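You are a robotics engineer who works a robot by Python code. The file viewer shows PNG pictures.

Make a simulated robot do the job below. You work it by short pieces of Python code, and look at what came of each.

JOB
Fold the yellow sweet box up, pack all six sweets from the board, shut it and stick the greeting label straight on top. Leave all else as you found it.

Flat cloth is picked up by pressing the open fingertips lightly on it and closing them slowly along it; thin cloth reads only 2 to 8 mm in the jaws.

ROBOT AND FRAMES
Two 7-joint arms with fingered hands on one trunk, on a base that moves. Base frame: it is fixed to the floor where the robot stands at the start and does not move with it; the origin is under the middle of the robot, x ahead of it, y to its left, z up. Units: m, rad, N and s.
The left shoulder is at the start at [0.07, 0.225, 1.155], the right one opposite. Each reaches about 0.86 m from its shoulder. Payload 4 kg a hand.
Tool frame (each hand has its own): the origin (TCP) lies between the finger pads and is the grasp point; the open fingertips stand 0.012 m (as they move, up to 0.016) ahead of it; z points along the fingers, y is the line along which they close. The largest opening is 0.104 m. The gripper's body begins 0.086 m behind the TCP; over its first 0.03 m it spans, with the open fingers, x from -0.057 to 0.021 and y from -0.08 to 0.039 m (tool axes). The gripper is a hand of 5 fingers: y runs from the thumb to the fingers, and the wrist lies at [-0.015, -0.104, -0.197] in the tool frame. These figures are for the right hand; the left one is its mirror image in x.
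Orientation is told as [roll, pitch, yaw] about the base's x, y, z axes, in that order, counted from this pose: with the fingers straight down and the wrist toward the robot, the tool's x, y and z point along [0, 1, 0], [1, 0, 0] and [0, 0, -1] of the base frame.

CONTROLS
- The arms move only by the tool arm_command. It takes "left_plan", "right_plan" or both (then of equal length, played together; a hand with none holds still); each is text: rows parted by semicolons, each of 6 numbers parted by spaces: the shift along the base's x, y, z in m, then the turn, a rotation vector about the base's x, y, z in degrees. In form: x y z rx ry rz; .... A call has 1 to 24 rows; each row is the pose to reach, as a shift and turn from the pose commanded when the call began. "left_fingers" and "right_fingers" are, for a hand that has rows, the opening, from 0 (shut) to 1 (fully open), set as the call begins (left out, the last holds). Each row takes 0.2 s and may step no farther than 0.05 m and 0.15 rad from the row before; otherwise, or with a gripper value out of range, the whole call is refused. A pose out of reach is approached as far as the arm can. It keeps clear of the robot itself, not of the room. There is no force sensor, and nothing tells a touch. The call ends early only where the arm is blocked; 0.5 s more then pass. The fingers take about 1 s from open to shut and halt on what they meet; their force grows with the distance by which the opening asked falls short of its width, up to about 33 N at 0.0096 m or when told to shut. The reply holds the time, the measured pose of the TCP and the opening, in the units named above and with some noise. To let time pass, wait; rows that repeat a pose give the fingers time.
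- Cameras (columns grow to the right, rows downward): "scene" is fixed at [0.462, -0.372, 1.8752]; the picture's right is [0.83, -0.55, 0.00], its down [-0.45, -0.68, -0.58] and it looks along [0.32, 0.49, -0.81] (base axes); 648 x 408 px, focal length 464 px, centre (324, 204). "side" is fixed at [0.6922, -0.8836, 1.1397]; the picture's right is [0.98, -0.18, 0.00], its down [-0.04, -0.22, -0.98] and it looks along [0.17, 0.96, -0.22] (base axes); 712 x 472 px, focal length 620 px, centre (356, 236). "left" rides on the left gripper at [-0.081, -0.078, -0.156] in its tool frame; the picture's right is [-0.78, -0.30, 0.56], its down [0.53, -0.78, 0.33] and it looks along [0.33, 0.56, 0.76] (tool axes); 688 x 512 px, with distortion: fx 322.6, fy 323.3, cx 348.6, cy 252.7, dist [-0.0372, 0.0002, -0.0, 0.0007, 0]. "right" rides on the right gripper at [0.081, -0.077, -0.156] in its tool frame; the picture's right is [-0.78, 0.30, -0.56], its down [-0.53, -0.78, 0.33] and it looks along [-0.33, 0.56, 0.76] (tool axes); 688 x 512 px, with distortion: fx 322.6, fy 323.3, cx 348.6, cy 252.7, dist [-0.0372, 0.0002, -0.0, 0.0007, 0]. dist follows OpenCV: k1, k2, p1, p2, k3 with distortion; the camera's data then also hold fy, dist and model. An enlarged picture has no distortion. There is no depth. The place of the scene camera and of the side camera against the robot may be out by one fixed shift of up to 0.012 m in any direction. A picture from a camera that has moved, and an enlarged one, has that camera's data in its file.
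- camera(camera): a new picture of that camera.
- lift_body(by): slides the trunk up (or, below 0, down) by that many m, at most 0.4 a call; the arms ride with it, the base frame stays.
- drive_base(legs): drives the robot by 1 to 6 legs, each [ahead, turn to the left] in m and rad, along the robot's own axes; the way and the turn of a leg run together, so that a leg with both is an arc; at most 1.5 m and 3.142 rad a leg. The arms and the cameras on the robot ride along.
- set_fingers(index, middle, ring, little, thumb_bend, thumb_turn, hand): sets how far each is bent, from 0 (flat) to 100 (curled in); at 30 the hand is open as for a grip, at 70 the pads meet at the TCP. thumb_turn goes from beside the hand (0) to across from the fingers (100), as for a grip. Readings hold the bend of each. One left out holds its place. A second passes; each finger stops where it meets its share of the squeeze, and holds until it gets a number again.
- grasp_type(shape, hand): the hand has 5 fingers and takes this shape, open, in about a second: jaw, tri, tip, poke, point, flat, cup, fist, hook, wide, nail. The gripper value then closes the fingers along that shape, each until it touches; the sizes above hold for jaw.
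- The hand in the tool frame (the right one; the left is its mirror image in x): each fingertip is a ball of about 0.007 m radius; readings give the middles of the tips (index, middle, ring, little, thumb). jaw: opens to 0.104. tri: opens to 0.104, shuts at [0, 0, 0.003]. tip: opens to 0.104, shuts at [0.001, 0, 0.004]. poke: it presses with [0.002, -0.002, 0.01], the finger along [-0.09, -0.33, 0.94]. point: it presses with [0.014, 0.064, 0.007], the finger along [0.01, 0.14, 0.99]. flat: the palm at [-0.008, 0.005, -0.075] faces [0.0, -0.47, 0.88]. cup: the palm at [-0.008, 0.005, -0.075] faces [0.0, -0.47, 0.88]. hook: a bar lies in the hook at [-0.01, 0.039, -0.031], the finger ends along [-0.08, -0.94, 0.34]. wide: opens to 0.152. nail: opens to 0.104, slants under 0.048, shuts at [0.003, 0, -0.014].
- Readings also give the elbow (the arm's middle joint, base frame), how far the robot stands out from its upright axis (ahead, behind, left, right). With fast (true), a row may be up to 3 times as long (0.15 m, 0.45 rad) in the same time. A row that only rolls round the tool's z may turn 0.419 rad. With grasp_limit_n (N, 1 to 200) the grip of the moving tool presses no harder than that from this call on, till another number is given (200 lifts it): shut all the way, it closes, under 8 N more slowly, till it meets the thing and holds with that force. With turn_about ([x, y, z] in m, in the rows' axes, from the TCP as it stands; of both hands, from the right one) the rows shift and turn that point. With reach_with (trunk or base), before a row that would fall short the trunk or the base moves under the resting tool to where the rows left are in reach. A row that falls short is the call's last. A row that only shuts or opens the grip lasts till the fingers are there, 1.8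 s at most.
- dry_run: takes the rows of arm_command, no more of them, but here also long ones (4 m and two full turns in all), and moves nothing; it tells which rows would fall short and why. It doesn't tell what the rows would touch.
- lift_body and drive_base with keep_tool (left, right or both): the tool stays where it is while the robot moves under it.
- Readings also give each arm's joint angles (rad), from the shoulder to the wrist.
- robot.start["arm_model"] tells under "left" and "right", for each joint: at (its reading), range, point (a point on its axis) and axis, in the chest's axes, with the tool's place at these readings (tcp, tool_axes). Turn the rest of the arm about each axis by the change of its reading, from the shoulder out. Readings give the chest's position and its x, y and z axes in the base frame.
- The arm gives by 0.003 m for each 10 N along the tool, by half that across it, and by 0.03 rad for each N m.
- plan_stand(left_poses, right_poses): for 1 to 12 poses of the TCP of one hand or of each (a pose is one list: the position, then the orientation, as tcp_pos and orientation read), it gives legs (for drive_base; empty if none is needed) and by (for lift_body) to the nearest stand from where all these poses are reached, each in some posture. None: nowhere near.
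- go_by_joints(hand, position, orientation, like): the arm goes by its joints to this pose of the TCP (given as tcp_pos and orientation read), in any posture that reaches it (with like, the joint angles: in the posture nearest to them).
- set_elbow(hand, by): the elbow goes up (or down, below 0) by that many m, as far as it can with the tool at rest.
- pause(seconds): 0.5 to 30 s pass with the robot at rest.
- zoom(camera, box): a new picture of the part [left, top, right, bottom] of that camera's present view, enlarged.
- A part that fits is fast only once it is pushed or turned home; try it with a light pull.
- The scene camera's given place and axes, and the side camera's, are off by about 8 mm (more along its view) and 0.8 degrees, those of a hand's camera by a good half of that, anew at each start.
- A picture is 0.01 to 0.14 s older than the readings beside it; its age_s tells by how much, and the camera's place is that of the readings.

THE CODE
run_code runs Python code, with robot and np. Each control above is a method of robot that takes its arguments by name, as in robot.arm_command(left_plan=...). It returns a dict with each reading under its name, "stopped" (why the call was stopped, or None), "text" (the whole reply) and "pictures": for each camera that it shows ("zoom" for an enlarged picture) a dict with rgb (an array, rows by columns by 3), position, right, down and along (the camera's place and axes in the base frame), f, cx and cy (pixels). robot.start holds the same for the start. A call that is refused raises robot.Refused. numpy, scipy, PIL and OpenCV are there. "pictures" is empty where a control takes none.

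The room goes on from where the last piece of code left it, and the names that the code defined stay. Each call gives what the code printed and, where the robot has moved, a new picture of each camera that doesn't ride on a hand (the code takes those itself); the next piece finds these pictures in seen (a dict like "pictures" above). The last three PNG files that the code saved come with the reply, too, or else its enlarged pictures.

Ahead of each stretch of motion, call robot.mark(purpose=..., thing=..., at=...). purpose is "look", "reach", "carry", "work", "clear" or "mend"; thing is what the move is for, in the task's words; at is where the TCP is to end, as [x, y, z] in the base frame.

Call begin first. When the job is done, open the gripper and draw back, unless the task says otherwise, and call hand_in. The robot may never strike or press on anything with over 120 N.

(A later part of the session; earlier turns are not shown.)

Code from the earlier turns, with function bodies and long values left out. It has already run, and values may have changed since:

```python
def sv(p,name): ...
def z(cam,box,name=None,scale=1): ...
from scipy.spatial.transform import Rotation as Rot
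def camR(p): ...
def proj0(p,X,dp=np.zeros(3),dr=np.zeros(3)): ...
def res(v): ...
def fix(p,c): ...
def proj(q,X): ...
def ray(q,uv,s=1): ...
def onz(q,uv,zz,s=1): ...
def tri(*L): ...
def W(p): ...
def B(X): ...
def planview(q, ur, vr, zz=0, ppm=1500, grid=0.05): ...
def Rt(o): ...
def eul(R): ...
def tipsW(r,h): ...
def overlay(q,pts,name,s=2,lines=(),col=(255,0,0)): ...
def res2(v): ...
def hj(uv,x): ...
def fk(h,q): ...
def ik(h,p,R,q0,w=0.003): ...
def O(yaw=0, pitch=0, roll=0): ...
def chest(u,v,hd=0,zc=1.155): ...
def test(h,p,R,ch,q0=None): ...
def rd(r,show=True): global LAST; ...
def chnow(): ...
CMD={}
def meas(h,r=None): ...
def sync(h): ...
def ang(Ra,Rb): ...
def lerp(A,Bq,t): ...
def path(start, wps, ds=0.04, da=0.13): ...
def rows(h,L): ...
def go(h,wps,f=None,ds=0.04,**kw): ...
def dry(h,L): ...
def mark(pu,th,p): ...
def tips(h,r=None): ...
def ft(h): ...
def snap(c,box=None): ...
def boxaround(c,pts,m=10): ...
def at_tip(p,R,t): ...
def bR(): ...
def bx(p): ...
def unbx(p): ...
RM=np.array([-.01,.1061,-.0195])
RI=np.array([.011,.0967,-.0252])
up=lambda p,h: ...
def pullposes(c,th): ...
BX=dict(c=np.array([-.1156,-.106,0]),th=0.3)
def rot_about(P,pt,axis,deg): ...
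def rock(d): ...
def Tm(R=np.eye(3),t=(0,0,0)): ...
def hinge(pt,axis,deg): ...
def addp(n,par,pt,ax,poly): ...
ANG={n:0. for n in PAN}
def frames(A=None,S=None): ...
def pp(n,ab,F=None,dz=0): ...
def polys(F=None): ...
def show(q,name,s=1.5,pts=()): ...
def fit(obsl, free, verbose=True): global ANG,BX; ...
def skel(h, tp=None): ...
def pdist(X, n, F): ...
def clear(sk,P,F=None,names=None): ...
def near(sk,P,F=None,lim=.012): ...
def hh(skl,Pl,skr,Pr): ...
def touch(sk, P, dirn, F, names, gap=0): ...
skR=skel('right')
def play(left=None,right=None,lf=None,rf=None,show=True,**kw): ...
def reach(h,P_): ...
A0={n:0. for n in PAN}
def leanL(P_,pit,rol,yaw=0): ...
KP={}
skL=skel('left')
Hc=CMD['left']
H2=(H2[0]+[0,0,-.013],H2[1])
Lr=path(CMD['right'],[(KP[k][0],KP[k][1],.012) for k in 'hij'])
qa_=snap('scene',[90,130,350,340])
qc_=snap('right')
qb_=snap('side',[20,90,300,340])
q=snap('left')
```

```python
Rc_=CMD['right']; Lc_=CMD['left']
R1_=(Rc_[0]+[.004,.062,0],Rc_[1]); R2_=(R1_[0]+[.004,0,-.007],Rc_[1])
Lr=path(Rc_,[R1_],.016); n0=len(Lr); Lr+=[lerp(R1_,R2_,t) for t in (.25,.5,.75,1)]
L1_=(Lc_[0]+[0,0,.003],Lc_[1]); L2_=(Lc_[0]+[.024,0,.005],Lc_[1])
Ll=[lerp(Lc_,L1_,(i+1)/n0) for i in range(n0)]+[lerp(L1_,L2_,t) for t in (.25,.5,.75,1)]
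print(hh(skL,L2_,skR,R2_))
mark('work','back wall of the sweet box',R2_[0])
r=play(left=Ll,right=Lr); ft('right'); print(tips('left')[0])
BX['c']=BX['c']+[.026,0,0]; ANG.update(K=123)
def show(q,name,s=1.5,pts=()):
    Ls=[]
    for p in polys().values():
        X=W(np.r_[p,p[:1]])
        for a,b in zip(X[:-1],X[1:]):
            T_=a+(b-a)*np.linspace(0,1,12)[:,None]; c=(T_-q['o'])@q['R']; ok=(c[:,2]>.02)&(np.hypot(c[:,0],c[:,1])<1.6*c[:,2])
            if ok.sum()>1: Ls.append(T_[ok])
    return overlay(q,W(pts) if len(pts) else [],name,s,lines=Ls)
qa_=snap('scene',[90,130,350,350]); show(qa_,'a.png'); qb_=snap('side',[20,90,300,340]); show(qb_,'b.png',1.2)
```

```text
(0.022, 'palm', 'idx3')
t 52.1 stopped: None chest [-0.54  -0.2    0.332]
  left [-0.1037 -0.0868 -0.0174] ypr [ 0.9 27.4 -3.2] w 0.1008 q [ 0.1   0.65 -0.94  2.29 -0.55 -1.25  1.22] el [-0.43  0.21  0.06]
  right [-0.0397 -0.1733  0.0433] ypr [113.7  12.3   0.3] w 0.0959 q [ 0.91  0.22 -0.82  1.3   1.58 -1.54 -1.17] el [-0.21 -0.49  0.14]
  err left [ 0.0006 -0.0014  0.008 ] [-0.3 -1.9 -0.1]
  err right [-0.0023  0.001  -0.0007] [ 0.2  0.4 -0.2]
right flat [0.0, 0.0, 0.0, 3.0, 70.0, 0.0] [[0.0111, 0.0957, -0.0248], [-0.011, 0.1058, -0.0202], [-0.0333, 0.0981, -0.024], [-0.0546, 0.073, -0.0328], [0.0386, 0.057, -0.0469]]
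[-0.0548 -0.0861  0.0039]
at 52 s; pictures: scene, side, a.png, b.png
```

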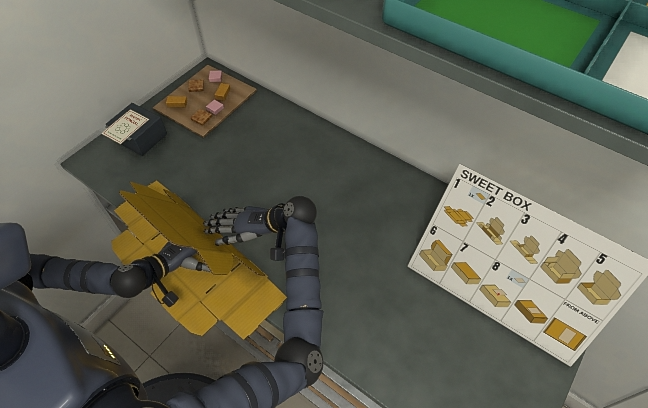

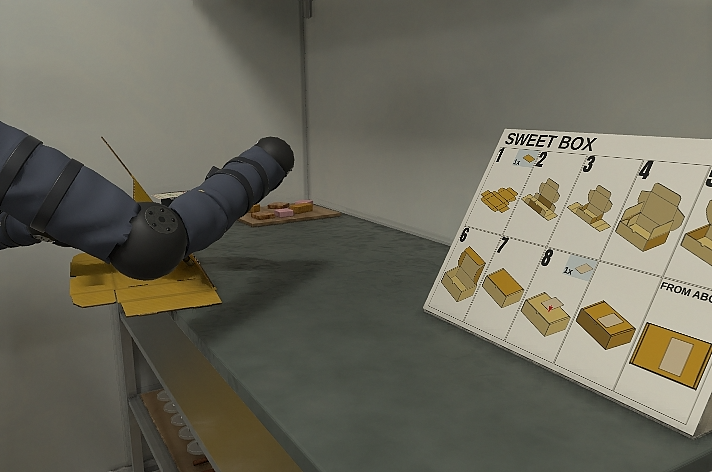

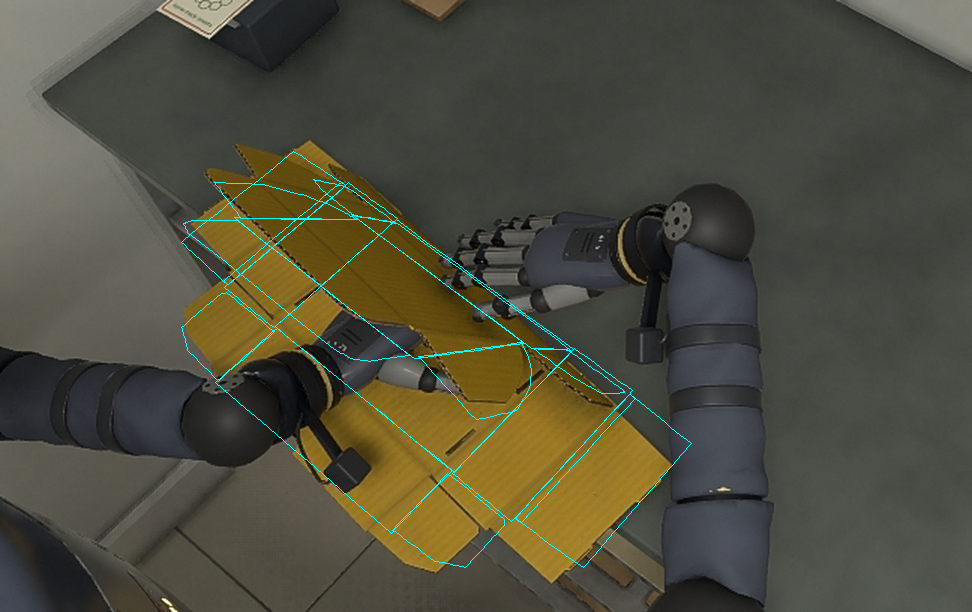

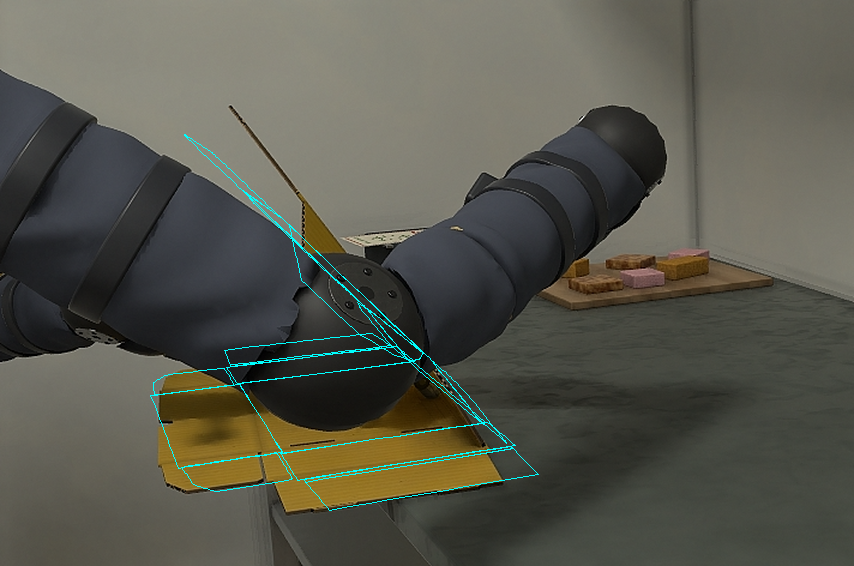

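```python
BX['th']=-5; ANG.update(K=115)
fit([(qa_,1.5,'iL',(.0702,.264),(309,141)),(qa_,1.5,'iR',(-.0702,-.264),(554,582)),(qa_,1.5,'wL',(.267,.168),(236,145)),(qa_,1.5,'wR',(.267,-.168),(467,401)),
(qa_,1.5,'base',(.0405,-.1113),(530,382)),(qa_,1.5,'base',(-.0405,-.1113),(461,442)),(qa_,1.5,'base',(-.0405,.1113),(307,296)),(qa_,1.5,'tuck',(.355,.097),(207,171)),(qa_,1.5,'eKR',(.084,-.1865),(612,404)),
(qb_,1.2,'iR',(.0702,-.264),(501,481)),(qb_,1.2,'iR',(-.0702,-.264),(285,510)),(qb_,1.2,'tuck',(.361,.084),(230,106)),(qb_,1.2,'wR',(.267,-.168),(304,246))],['u','v','th','tilt','K','lid','wR'])
print(near(skel('right'),meas('right')), unbx(tips('right')))
print(near(skel('left'),meas('left')),unbx(tips('left')[[0,4]]))
show(qa_,'a.png'); show(snap('left'),'b.png',1.3)
```

```text
{'u': np.float64(-119.6), 'v': np.float64(-61.6), 'th': np.float64(-5.2), 'tilt': np.float64(-0.2), 'K': np.float64(115.9), 'lid': np.float64(5.6), 'wR': np.float64(20.7)} res mm [0.3 1.6 1.2 2.2 0.4 0.6 1.9 2.5 3.1 1.3 1.3 2.  5. ]
{'lid': (-0.0016, 'idx3')} [[ 0.0375 -0.032   0.088 ]
 [ 0.0516 -0.0118  0.0855]
 [ 0.0751 -0.0083  0.0875]
 [ 0.1066 -0.0211  0.0906]
 [ 0.0341 -0.0825  0.1015]]
{'base': (-0.0028, 'idx3'), 'K': (-0.0027, 'idx3'), 'lid': (0.0112, 'palm'), 'counter': (0.0004, 'idx3')} [[ 0.0668 -0.0184  0.0039]
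 [ 0.012  -0.1117  0.0478]]
at 52 s; pictures: a.png, b.png
```

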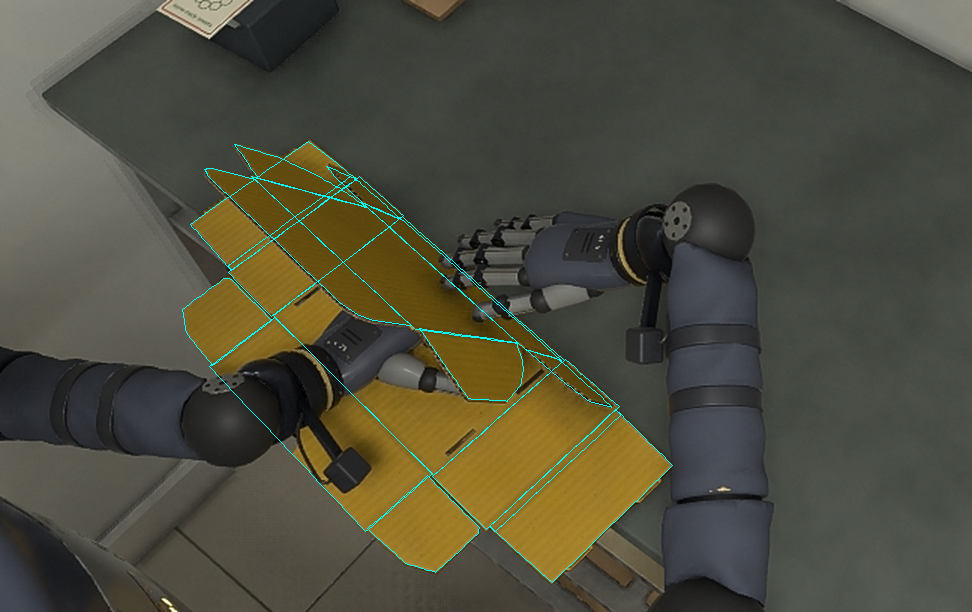

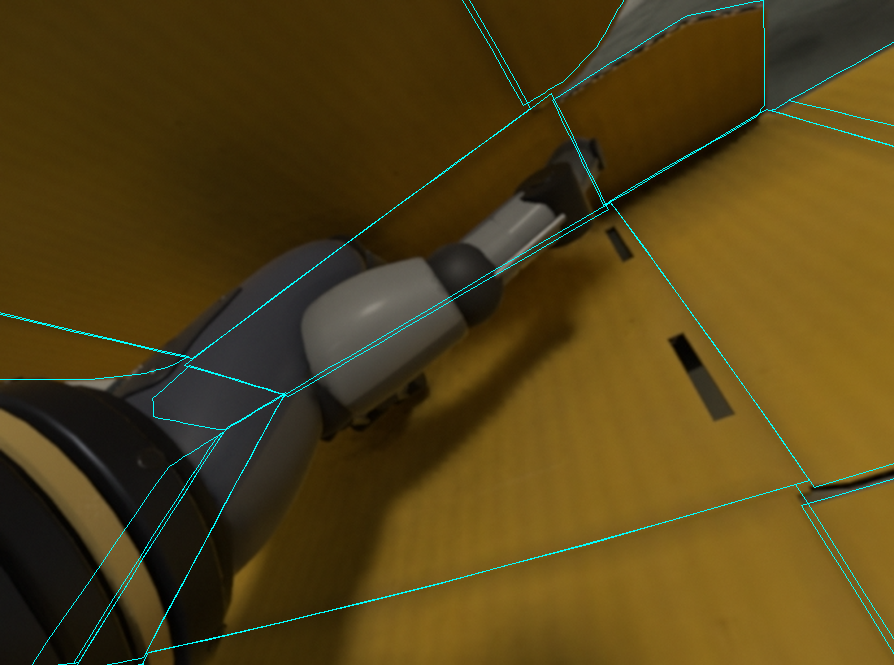

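```python
Rr=O(110,12,-4)
Pm_=(at_tip(bx([.075,-.03,.085]),Rr,RI),Rr); P_=(at_tip(bx([.125,-.025,.06]),Rr,RI),Rr); print(reach('right',P_))
mark('work','back wall of the sweet box',P_[0])
r=play(right=path(CMD['right'],[Pm_,P_],.014),left=[(CMD['left'][0]+[0,0,.003],CMD['left'][1])]); ft('right')
ANG.update(K=83,lid=0)
qa_=snap('scene',[110,110,370,350]); show(qa_,'a.png'); qb_=snap('side',[60,80,340,340]); show(qb_,'b.png',1.2)
```

```text
0.595
t 54.1 stopped: None chest [-0.539 -0.2    0.332]
  left [-0.1043 -0.0857 -0.0158] ypr [ 1.  27.  -3.2] w 0.1009 q [ 0.11  0.65 -0.94  2.3  -0.53 -1.26  1.21] el [-0.43  0.21  0.06]
  right [ 0.0424 -0.1765  0.0146] ypr [110.   12.2  -3.4] w 0.0 q [ 1.02  0.11 -0.79  0.88  1.55 -1.48 -1.44] el [-0.18 -0.45  0.17]
  err left [ 0.     -0.0002  0.0066] [-0.3 -1.6  0. ]
  err right [-0.0028  0.0011 -0.0015] [0.  0.6 0.2]
right flat [0.0, 0.0, 0.0, 2.0, 70.0, 0.0] [[0.0125, 0.0966, -0.0241], [-0.011, 0.1058, -0.0202], [-0.0333, 0.0981, -0.024], [-0.0546, 0.073, -0.0328], [0.0419, 0.0566, -0.0478]]
at 54 s; pictures: scene, side, a.png, b.png
```

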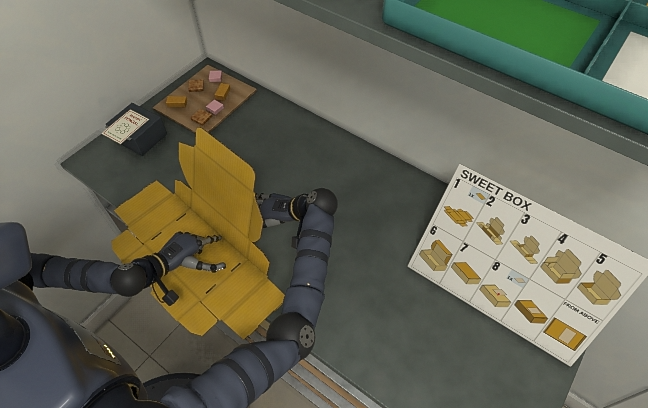

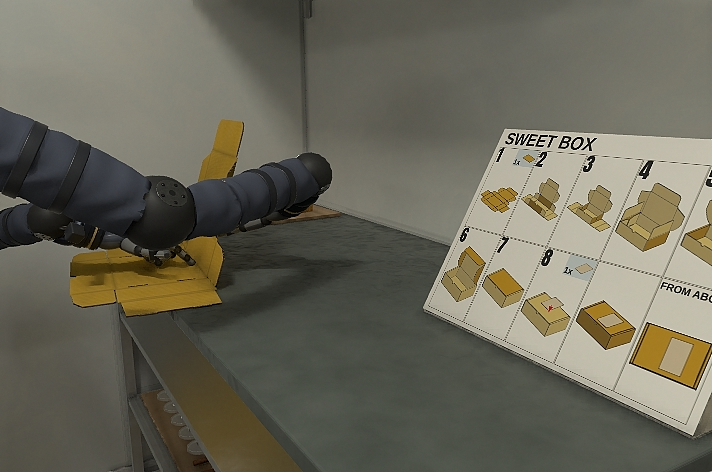

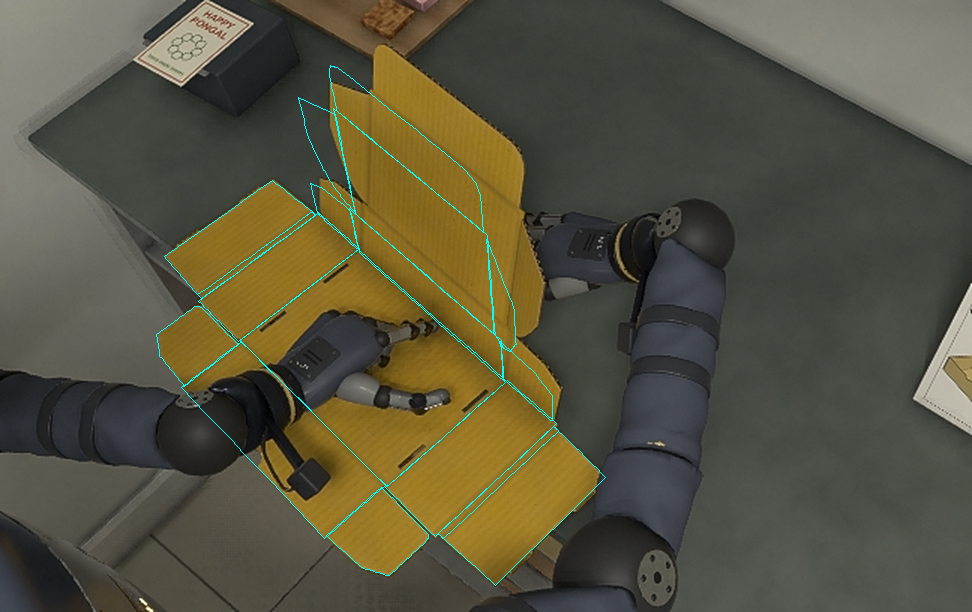

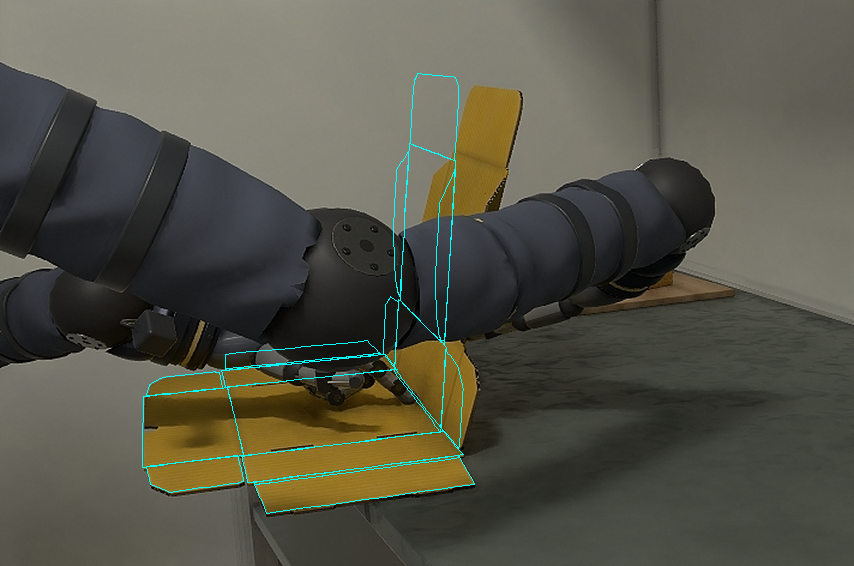

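```python
fit([(qa_,1.5,'wL',(.267,.168),(331,83)),(qa_,1.5,'lid',(.296,.107),(371,91)),(qa_,1.5,'lid',(.296,-.107),(522,210)),(qa_,1.5,'eKL',(.1295,.1865),(320,180)),(qa_,1.5,'eKR',(.1295,-.1865),(560,387)),
(qb_,1.2,'tuck',(.361,-.084),(518,90)),(qb_,1.2,'tuck',(.361,.084),(473,86)),(qb_,1.2,'eKR',(.1295,-.1865),(476,394))],['K','lid','tuck'])
print(clear(skel('right'),meas('right'),names=['K','lid','wR','eKR']))
qc_=snap('right'); show(qc_,'a.png')
```

```text
{'K': np.float64(71.2), 'lid': np.float64(1.2), 'tuck': np.float64(2.5)} res mm [0.3 0.8 3.  1.6 2.2 0.5 1.7 3.9]
{'K': (0.0045, 'th2'), 'lid': (0.0012, 'th2'), 'wR': (0.0155, 'th2'), 'eKR': (0.0275, 'th2')}
at 54 s; pictures: a.png
```

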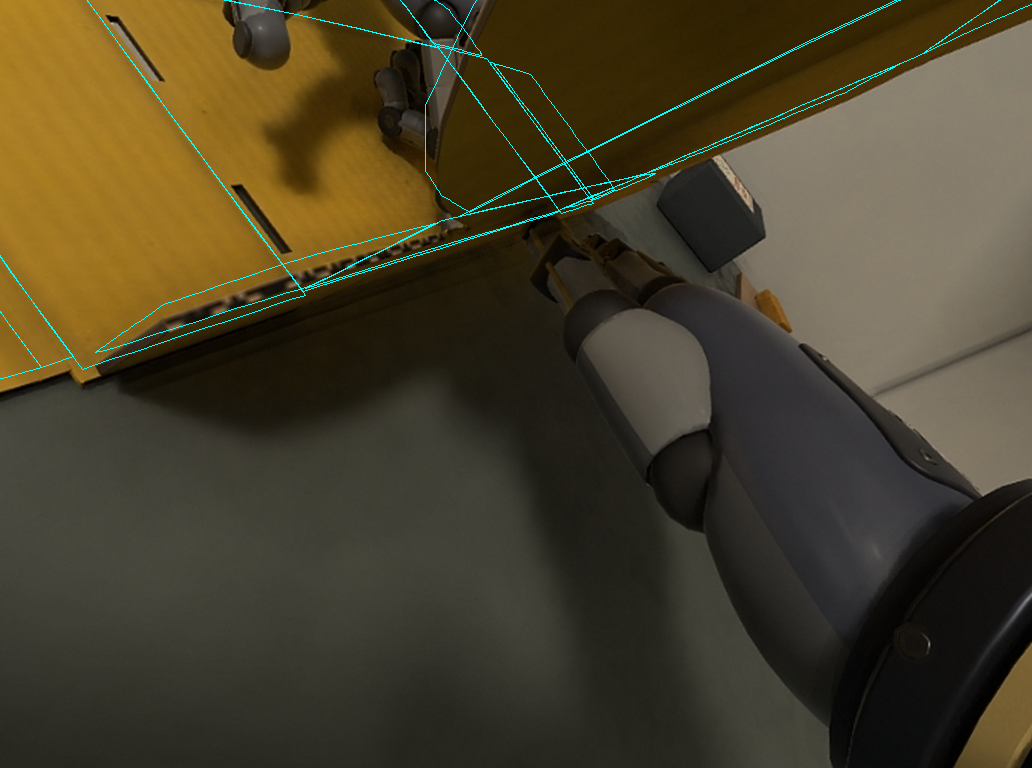

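```python
Rr=O(106,12,-6)
P_=(at_tip(bx([.165,-.03,.052]),Rr,RI),Rr); print(reach('right',P_))
mark('clear','back wall of the sweet box',P_[0])
r=play(right=path(CMD['right'],[P_],.012)); ft('right')
qa_=snap('scene',[110,110,370,350]); show(qa_,'a.png'); qb_=snap('side',[60,80,340,340]); show(qb_,'b.png',1.2)
```

```text
0.611
t 55.2 stopped: None chest [-0.539 -0.2    0.332]
  left [-0.1045 -0.0858 -0.0158] ypr [ 1.  27.  -3.2] w 0.1008 q [ 0.11  0.65 -0.94  2.3  -0.53 -1.26  1.21] el [-0.43  0.21  0.06]
  right [ 0.0761 -0.1897  0.0066] ypr [106.   12.3  -5.5] w 0.0 q [ 1.05  0.09 -0.76  0.74  1.53 -1.42 -1.51] el [-0.17 -0.44  0.18]
  err right [-0.0037 -0.0008 -0.0019] [0.2 0.6 0.1]
right flat [0.0, 0.0, 0.0, 2.0, 32.0, 0.0] [[0.0125, 0.0966, -0.0241], [-0.011, 0.1058, -0.0202], [-0.0333, 0.0981, -0.024], [-0.0548, 0.0739, -0.033], [0.0423, 0.0571, -0.0468]]
at 55 s; pictures: scene, side, a.png, b.png
```

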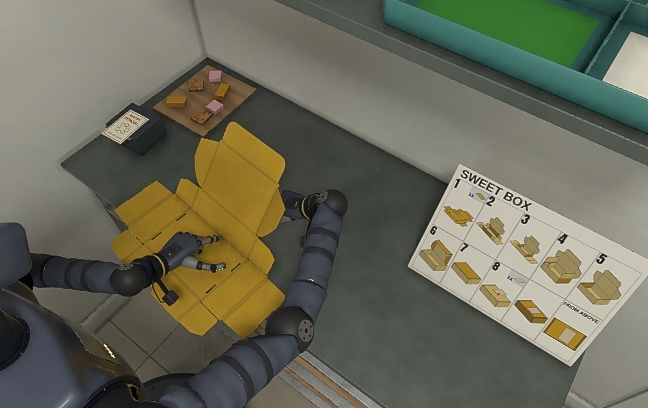

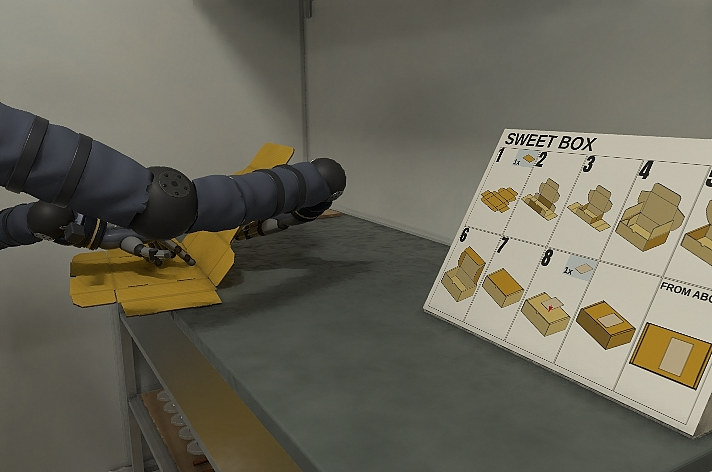

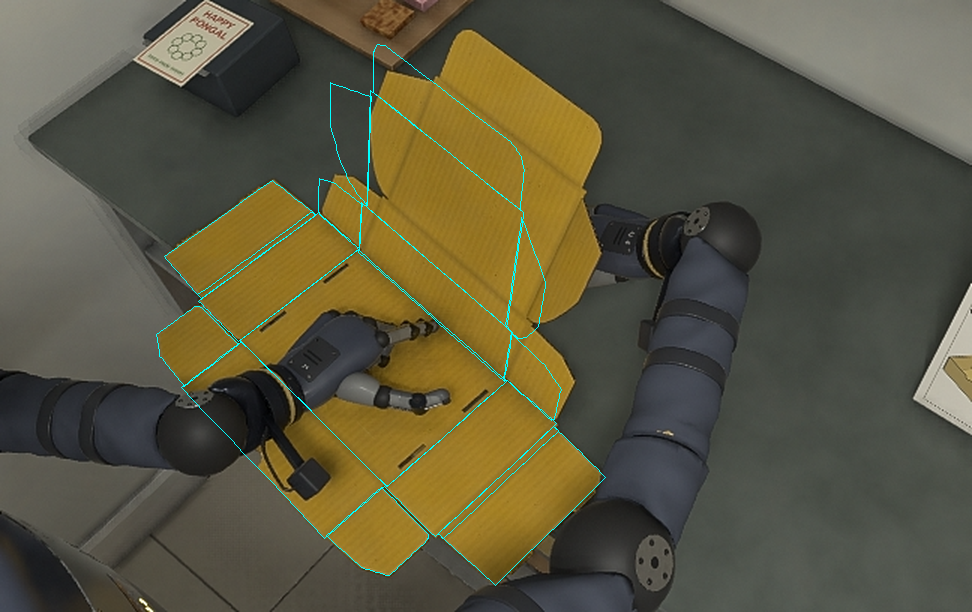

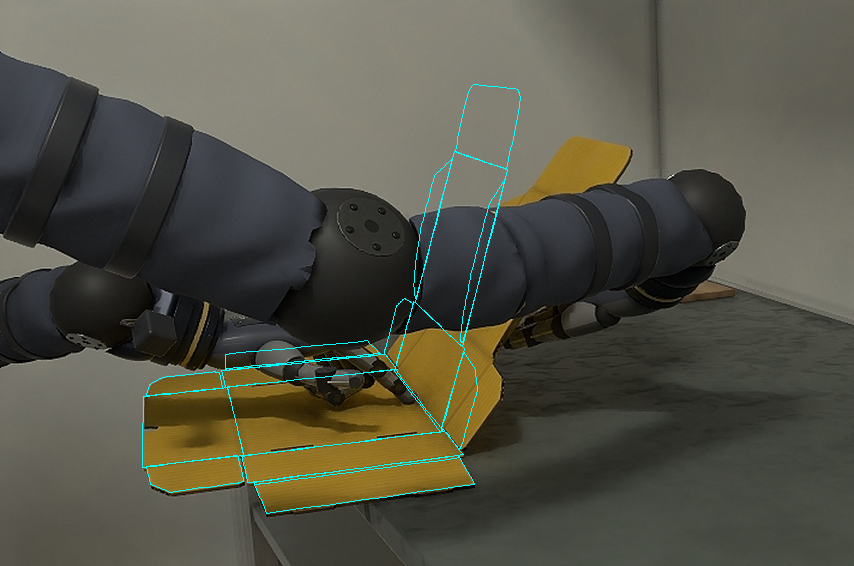

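```python
ANG.update(K=48)
fit([(qa_,1.5,'wL',(.267,.168),(387,71)),(qa_,1.5,'lid',(.296,.107),(436,77)),(qa_,1.5,'lid',(.296,-.107),(586,191)),(qa_,1.5,'eKL',(.1295,.1865),(334,177)),(qa_,1.5,'eKR',(.1295,-.1865),(573,381)),(qa_,1.5,'wR',(.267,-.168),(601,251)),
(qb_,1.2,'tuck',(.361,-.084),(628,148)),(qb_,1.2,'tuck',(.361,.084),(578,138)),(qb_,1.2,'eKR',(.1295,-.1865),(500,398))],['K','lid','tuck','wR'])
print(clear(skel('right'),meas('right'),names=['K','lid','wR','eKR']))
z('right',[300,100,500,240],'a.png',1.3)
```

```text
{'K': np.float64(51.4), 'lid': np.float64(-1.5), 'tuck': np.float64(1.3), 'wR': np.float64(22.2)} res mm [1.3 0.4 0.6 2.6 1.5 1.8 3.4 2.6 0.7]
{'K': (0.0173, 'th2'), 'lid': (0.006, 'th2'), 'wR': (0.0116, 'th2'), 'eKR': (0.0327, 'th2')}
at 55 s; pictures: a.png
```

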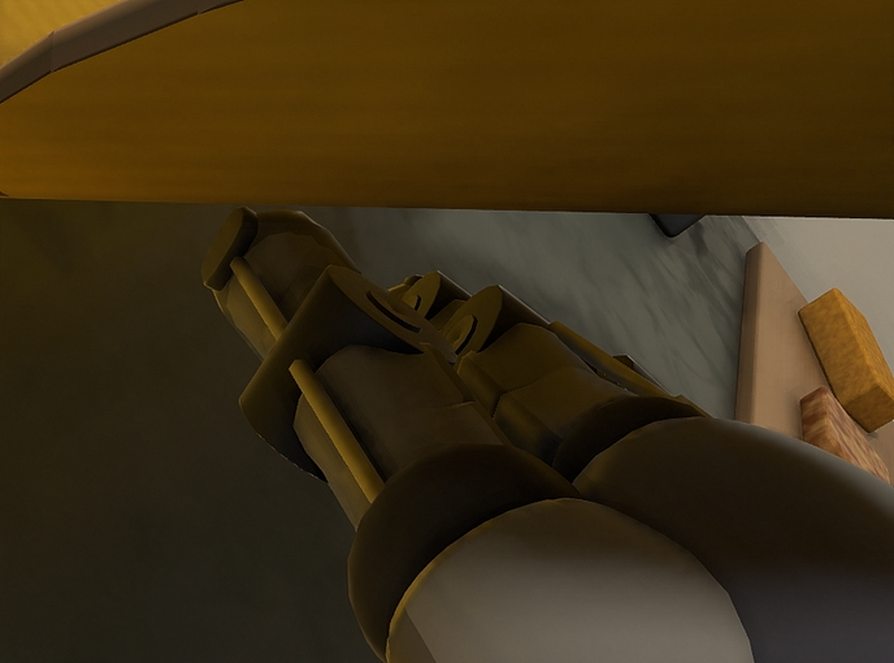

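```python
LM=RM*[-1,1,1]; LIf=RI*[-1,1,1]
flatR=np.array([[0.011,0.0967,-0.0252],[-0.01,0.1061,-0.0195],[-0.0333,0.0981,-0.024],[-0.0549,0.0737,-0.0328],[0.0405,0.0574,-0.0472]])
skFL=skel('left',flatR*[-1,1,1]); skFR=skel('right',flatR)
Rl=O(-8,21); P_=(at_tip(bx([.05,-.03,.075]),Rl,LM),Rl)
print(near(skel('left'),P_,lim=.02),near(skFL,P_,lim=.03),reach('left',P_))
mark('reach','base of the sweet box',P_[0])
r=go('left',[(CMD['left'][0]+[-.012,0,.02],None),P_],ds=.03)
rd(robot.grasp_type(shape='flat',hand='left'),False); ft('left')
```

```text
{} {} 0.232
TEXT: ['left hand out of reach, approached as far as the arm can: row 3 (row 3: joint 4 at its end (1 is at the shoulder); short by 0.009 m and 0.017 rad)']
STOPPED None
t 56.2 stopped: None chest [-0.539 -0.2    0.332]
  left [-0.158  -0.0933  0.0165] ypr [-6.6 22.7 -0.7] w 0.1007 q [ 0.09  0.69 -0.96  2.51 -0.42 -1.39  1.04] el [-0.43  0.22  0.07]
  right [ 0.0765 -0.1895  0.0061] ypr [105.9  12.3  -5.6] w 0.0 q [ 1.05  0.09 -0.77  0.74  1.53 -1.42 -1.51] el [-0.17 -0.44  0.18]
  err left [ 0.0071 -0.0002 -0.0023] [-0.8 -1.6  1.1]
left flat [5.0, 1.0, 5.0, 16.0, 74.0, 11.0] [[-0.0115, 0.0916, -0.02], [0.0111, 0.104, -0.0166], [0.0331, 0.0926, -0.0206], [0.0546, 0.0665, -0.0269], [-0.046, 0.0544, -0.048]]
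at 57 s; pictures: scene, side
```

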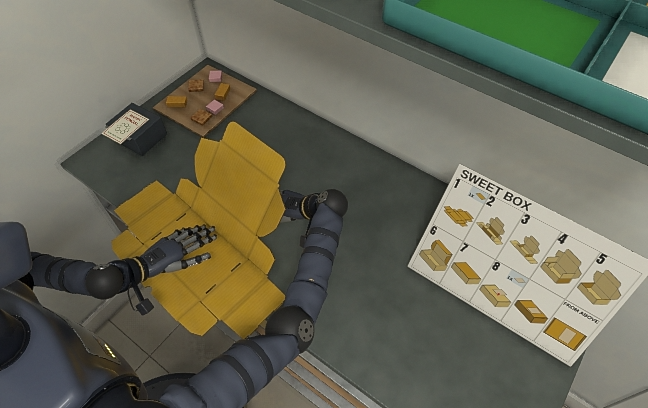

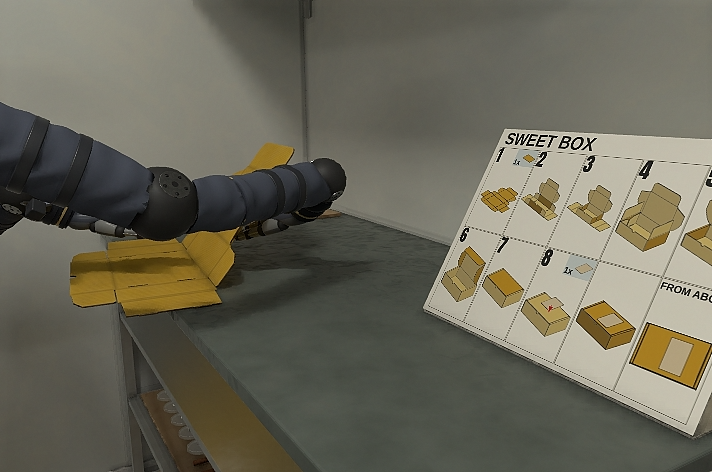

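```python
sync('left')
def contact(sk,P_,F,names):
    X=P_[0]+sk[0]@P_[1].T; D=np.array([pdist(X,n,F)-sk[1] for n in names]); j,i=np.unravel_index(D.argmin(),D.shape); return X[i],sk[2][i],names[j]
BX0=dict(BX,tilt=0); TB=BX['th']
BX1=dict(BX0,c=BX['c']+[.036,0,0]); BL=-.03
def bxs(S,p): return S['c']+np.array(p,float)@Rot.from_euler('z',S['th'],degrees=True).as_matrix().T
def unbxs(S,p): return (np.array(p,float)-S['c'])@Rot.from_euler('z',S['th'],degrees=True).as_matrix()
Rl=O(TB-3,21); KP={}; LP={}
for thK,r_,yaw,pit,rol in ((52,.06,100,17,-12),(66,.058,104,15,-10),(80,.056,110,13,-6),(94,.055,116,11,0),(108,.055,118,9,6),(122,.055,116,7,12),(136,.055,112,5,14),(148,.055,108,3,14),(158,.055,104,2,12),(166,.055,102,0,10),(172,.055,102,0,10)):
    F=frames(dict(A0,K=thK,lid=0,wR=22),BX1); t=np.radians(thK); Rr=O(TB+yaw,pit,rol); nrm=bR()@[-np.sin(t),0,np.cos(t)]; rad=bR()@[np.cos(t),0,np.sin(t)]
    P_=(at_tip(bxs(BX1,[.076+r_*np.cos(t),BL,r_*np.sin(t)]),Rr,RI),Rr)
    for it in range(3):
        P_=touch(skFR,P_,nrm,F,['K','lid']); X,tag,pn=contact(skFR,P_,F,['K','lid']); Xb=unbxs(BX1,X); rr=(Xb[0]-.076)*np.cos(t)+Xb[2]*np.sin(t)
        P_=(P_[0]+bR()@[0,BL-Xb[1],0]+rad*(r_-rr),Rr)
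    P_=touch(skFR,P_,nrm,F,['K','lid']); KP[thK]=P_
    aL=.076-max(.008,.0085/np.tan(np.radians(180-thK)/2)) if thK<=148 else {158:.0,166:-.04,172:-.05}[thK]
    LP[thK]=(at_tip(bxs(BX1,[aL,BL,.0065]),Rl,LM),Rl)
    print(thK,tag,pn,unbxs(BX1,P_[0]+P_[1]@RI).round(3),near(skFR,P_,F,.006),reach('right',P_),'| L',round(aL,3),{k:v for k,v in near(skFL,LP[thK],F,.006).items() if k not in('counter','base')},reach('left',LP[thK]))
print(near(skFL,LP[94],frames(dict(A0,K=94),BX1),.02))
```

```text
52 cam K [ 0.201  0.195 -0.034] {'K': (-0.0, 'cam'), 'lid': (0.0018, 'cam'), 'counter': (-0.0376, 'idx3')} 0.729 | L 0.068 {'K': (0.0027, 'mid3')} 0.315
66 th2 K [0.13  0.019 0.043] {'K': (0.0, 'th2'), 'lid': (0.0045, 'th2')} 0.592 | L 0.068 {'K': (0.0021, 'mid3')} 0.315
80 th2 K [0.11  0.021 0.044] {'K': (0.0001, 'th2')} 0.608 | L 0.068 {'K': (0.0008, 'mid3')} 0.315
94 th2 K [0.089 0.021 0.041] {'K': (0.0, 'th2')} 0.628 | L 0.067 {'K': (0.0, 'mid3')} 0.314
108 idx3 K [ 0.067 -0.03   0.055] {'K': (0.0, 'idx3'), 'lid': (0.0013, 'th2')} 0.611 | L 0.064 {'K': (0.0002, 'mid3')} 0.312
122 idx3 K [ 0.053 -0.03   0.051] {'K': (0.0001, 'idx3')} 0.608 | L 0.061 {'K': (0.0003, 'mid3')} 0.31
136 idx3 K [ 0.042 -0.03   0.044] {'K': (0.0001, 'idx3')} 0.588 | L 0.055 {'K': (0.0004, 'mid3')} 0.307
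148 mid3 K [ 0.018 -0.045  0.045] {'K': (0.0, 'mid3'), 'lid': (0.0007, 'idx3')} 0.545 | L 0.046 {'K': (-0.0025, 'mid2'), 'lid': (-0.001, 'mid2')} 0.301
158 mid3 K [ 0.011 -0.044  0.037] {'K': (0.0001, 'mid3'), 'lid': (0.0029, 'idx3')} 0.52 | L 0.0 {'lid': (0.0033, 'mid1')} 0.277
166 mid3 K [ 0.007 -0.043  0.029] {'K': (0.0001, 'mid3'), 'lid': (0.0049, 'idx3')} 0.504 | L -0.04 {'F': (0.0009, 'lit3'), 'lid': (-0.0037, 'mid1'), 'tuck': (-0.0039, 'wrist')} 0.26
172 mid3 K [ 0.005 -0.043  0.024] {'K': (0.0001, 'mid3')} 0.504 | L -0.05 {'F': (0.0003, 'lit3'), 'lid': (-0.0106, 'lit1'), 'tuck': (-0.0146, 'palm')} 0.257
{'base': (-0.0005, 'mid3'), 'F': (0.0134, 'th1'), 'K': (0.0, 'mid3'), 'counter': (0.003, 'mid3')}
at 57 s; pictures: none, as the robot has not moved
```

```python
KP[80]=(KP[80][0]+bR()@[0,-.008,0],KP[80][1]); KP[94]=(KP[94][0]+bR()@[0,-.024,0],KP[94][1])
prs=np.array([0,0,-.004])
La=(at_tip(bx([.058,BL,.012]),Rl,LM),Rl); Lb=(at_tip(bx([.067,BL,.0045]),Rl,LM),Rl)
Ll=path(CMD['left'],[La],.03)+[Lb]; n0=len(Ll)
Rmid=(KP[66][0]+[.036,0,0],KP[66][1]); print(reach('right',Rmid),near(skFR,Rmid,frames(dict(A0,K=51,wR=22),BX0),.01))
Lr=[lerp(CMD['right'],Rmid,(i+1)/n0) for i in range(n0)]
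for t in (1/3,2/3,1): Ll.append(lerp(Lb,(LP[66][0]+prs,Rl),t)); Lr.append(lerp(Rmid,KP[66],t))
ks=[66,80,94,108,122,136]
for k0,k1 in zip(ks[:-1],ks[1:]):
    for t in (.5,1): Lr.append(lerp(KP[k0],KP[k1],t)); p,R_=lerp(LP[k0],LP[k1],t); Ll.append((p+prs,R_))
print([reach('right',p) for p in Lr])
mark('work','back wall of the sweet box',KP[136][0])
if max(reach('right',p) for p in Lr)<.636:
    r=play(left=Ll,right=Lr); ft('right'); ft('left')
    BX=dict(BX1); ANG.update(K=136,lid=0,tuck=0)
    qa_=snap('scene',[90,130,350,350]); show(qa_,'a.png'); qb_=snap('side',[20,90,300,340]); show(qb_,'b.png',1.2)
```

```text
0.626 {}
[0.614, 0.618, 0.622, 0.626, 0.615, 0.603, 0.592, 0.599, 0.605, 0.613, 0.62, 0.615, 0.611, 0.609, 0.608, 0.598, 0.588]
t 61.0 stopped: None chest [-0.538 -0.199  0.331]
  left [-0.1236 -0.0916 -0.0535] ypr [-8.1 21.4 -0.1] w 0.0001 q [ 0.11  0.7  -0.97  2.27 -0.42 -1.17  1.13] el [-0.43  0.23  0.07]
  right [-0.0135 -0.1854  0.0073] ypr [106.1   5.4  14.7] w 0.0957 q [ 1.04  0.12 -0.94  0.94  1.6  -1.6  -1.12] el [-0.18 -0.45  0.17]
  err left [0.0006 0.0017 0.0002] [-0.1 -0.4  0.1]
  err right [-0.0002 -0.0015 -0.0009] [ 0.2  0.8 -0.6]
right flat [0.0, 0.0, 0.0, 3.0, 70.0, 0.0] [[0.0103, 0.0979, -0.0283], [-0.011, 0.1058, -0.0202], [-0.0333, 0.0981, -0.024], [-0.0545, 0.0731, -0.0328], [0.0406, 0.0573, -0.0471]]
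left flat [0.0, 0.0, 0.0, 0.0, 70.0, 0.0] [[-0.0119, 0.0962, -0.0251], [0.0125, 0.106, -0.0193], [0.0337, 0.0984, -0.0251], [0.0552, 0.0759, -0.0369], [-0.0406, 0.0556, -0.047]]
at 61 s; pictures: scene, side, a.png, b.png
```

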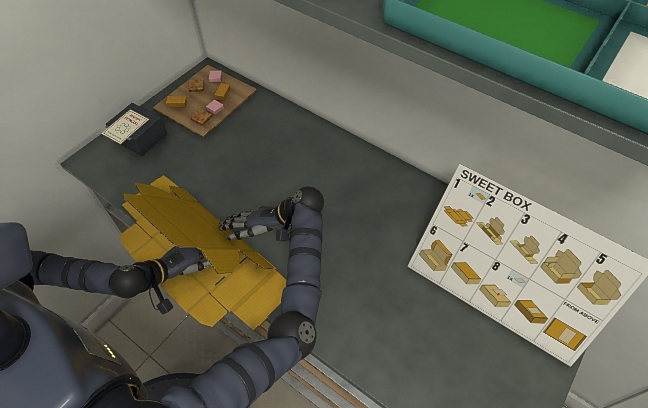

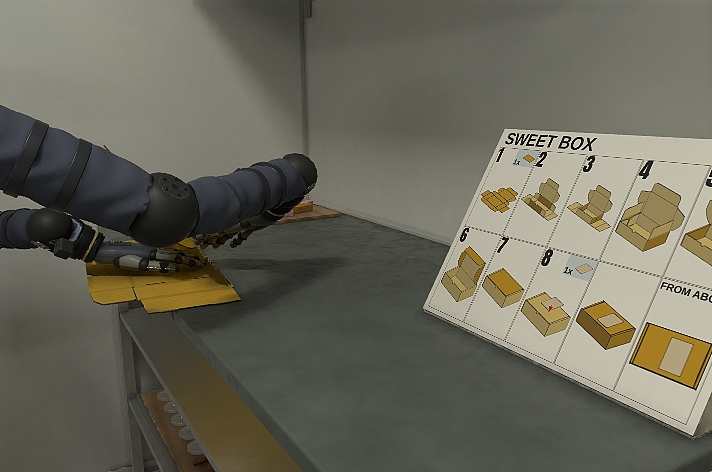

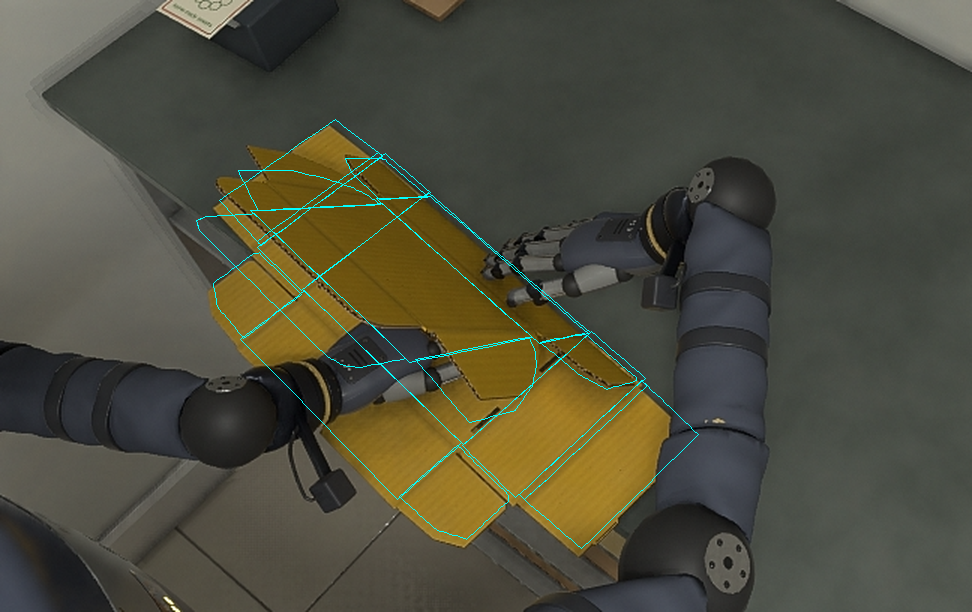

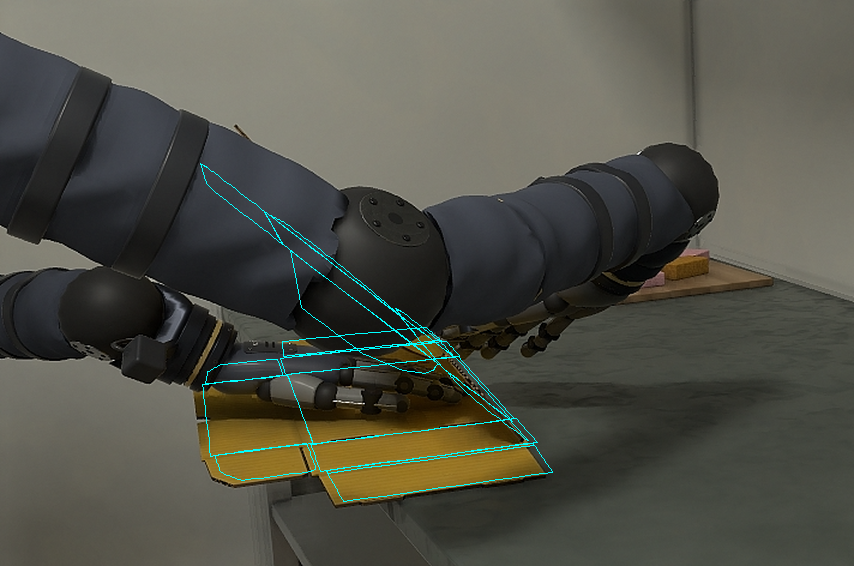

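```python
ANG.update(K=127)
fit([(qa_,1.5,'iL',(.0702,.264),(331,125)),(qa_,1.5,'iR',(-.0702,-.264),(579,555)),(qa_,1.5,'wL',(.267,.168),(249,146)),(qa_,1.5,'wR',(.267,-.168),(480,400)),
(qa_,1.5,'base',(-.0405,-.1113),(486,420)),(qa_,1.5,'tuck',(.355,.097),(218,179)),(qa_,1.5,'eKR',(.1295,-.1865),(608,389)),(qa_,1.5,'eKL',(.1295,.1865),(347,156)),
(qb_,1.2,'iR',(.0702,-.264),(547,474)),(qb_,1.2,'iR',(-.0702,-.264),(335,504)),(qb_,1.2,'tuck',(.361,.084),(236,126))],['u','v','th','tilt','K','lid'])
print(near(skel('right'),meas('right')), unbx(tips('right')))
print(near(skel('left'),meas('left')),unbx(tips('left')))
```

```text
{'u': np.float64(-89.7), 'v': np.float64(-63.7), 'th': np.float64(-5.2), 'tilt': np.float64(-0.4), 'K': np.float64(127.3), 'lid': np.float64(-0.6)} res mm [1.6 0.8 1.  1.6 1.  1.4 0.9 1.4 1.3 0.1 0.6]
{'K': (-0.0001, 'idx3'), 'lid': (0.0063, 'th2')} [[ 0.0498 -0.0272  0.0464]
 [ 0.0638 -0.012   0.034 ]
 [ 0.0875 -0.0107  0.0313]
 [ 0.1179 -0.0259  0.0321]
 [ 0.0425 -0.076   0.0683]]
{'base': (-0.0029, 'mid3'), 'F': (0.0083, 'th1'), 'K': (0.0002, 'mid3'), 'counter': (-0.0003, 'mid3')} [[ 0.0484 -0.0468  0.005 ]
 [ 0.0609 -0.023   0.0032]
 [ 0.0528 -0.0014  0.0058]
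 [ 0.0287  0.0214  0.0085]
 [ 0.0012 -0.0731  0.0106]]
at 61 s; pictures: none, as the robot has not moved
```

```python
BX['tilt']=0; BL=-.023; TB=BX['th']
def kpose(thK,r_,yaw,pit,rol,bl,gap=-.002):
    F=frames(dict(A0,K=thK,lid=0,wR=22),BX); t=np.radians(thK); Rr=O(TB+yaw,pit,rol); nrm=bR()@[-np.sin(t),0,np.cos(t)]; rad=bR()@[np.cos(t),0,np.sin(t)]
    P_=(at_tip(bx([.076+r_*np.cos(t),bl,r_*np.sin(t)]),Rr,RI),Rr)
    for it in range(3):
        P_=touch(skFR,P_,nrm,F,['K','lid']); X,tag,pn=contact(skFR,P_,F,['K','lid']); Xb=unbx(X); rr=(Xb[0]-.076)*np.cos(t)+Xb[2]*np.sin(t)
        P_=(P_[0]+bR()@[0,bl-Xb[1],0]+rad*(r_-rr),Rr)
    P_=touch(skFR,P_,nrm,F,['K','lid']); P_=(P_[0]-nrm*gap,Rr)
    print(thK,tag,unbx(P_[0]+P_[1]@RI).round(3),unbx(P_[0]+P_[1]@RM).round(3),near(skFR,P_,F,.006)); return P_
KP={k:kpose(k,.055,y,p,ro,BL) for k,y,p,ro in ((138,108,4,10),(149,104,2,4),(158,102,1,0),(166,100,0,-2),(172,100,0,-4))}
Lc_=CMD['left']; L2_=(Lc_[0]+bR()@[-.011,0,0],Lc_[1])
Lr=path(CMD['right'],[KP[138],KP[149]],.007); Ll=[lerp(Lc_,L2_,(i+1)/len(Lr)) for i in range(len(Lr))]
r=play(left=Ll,right=Lr); ft('right'); ft('left'); ANG.update(K=149,lid=0)
qa_=snap('scene',[90,130,350,350]); show(qa_,'a.png'); qb_=snap('side',[20,90,300,340]); show(qb_,'b.png',1.2)
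```

```text
138 idx3 [ 0.039 -0.023  0.041] [ 0.054 -0.007  0.032] {'K': (-0.0019, 'idx3')}
149 idx3 [ 0.032 -0.023  0.033] [ 0.049 -0.009  0.026] {'K': (-0.002, 'idx3')}
158 idx3 [ 0.027 -0.023  0.025] [ 0.046 -0.009  0.02 ] {'K': (-0.0019, 'idx3')}
166 mid3 [ 0.005 -0.036  0.023] [ 0.024 -0.023  0.018] {'K': (-0.0019, 'mid3'), 'lid': (-0.0018, 'idx3')}
172 mid3 [ 0.003 -0.036  0.017] [ 0.022 -0.023  0.013] {'base': (0.0056, 'mid3'), 'K': (-0.002, 'mid3'), 'lid': (-0.0005, 'idx3')}
t 62.3 stopped: None chest [-0.538 -0.201  0.331]
  left [-0.1353 -0.0922 -0.0533] ypr [-7.9 21.4 -0.2] w 0.0001 q [ 0.08  0.7  -0.98  2.29 -0.45 -1.18  1.14] el [-0.44  0.23  0.07]
  right [-0.037  -0.1831  0.0071] ypr [98.1  3.3  4.6] w 0.0001 q [ 0.92  0.3  -0.96  1.4   1.47 -1.37 -0.86] el [-0.21 -0.51  0.15]
  err left [-0.0003  0.0001  0.0004] [-0.2 -0.3  0.3]
  err right [-0.0005 -0.0005  0.0035] [ 1.2  0.8 -0.7]
right flat [0.0, 0.0, 0.0, 2.0, 70.0, 0.0] [[0.0128, 0.0976, -0.0258], [-0.011, 0.1058, -0.0202], [-0.0333, 0.0981, -0.024], [-0.0545, 0.0731, -0.0328], [0.0395, 0.0563, -0.0476]]
left flat [0.0, 1.0, 0.0, 0.0, 70.0, 0.0] [[-0.0119, 0.0962, -0.0251], [0.0113, 0.1043, -0.0212], [0.0337, 0.0984, -0.0251], [0.0552, 0.0759, -0.0369], [-0.0406, 0.0556, -0.047]]
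at 62 s; pictures: scene, side, a.png, b.png
```

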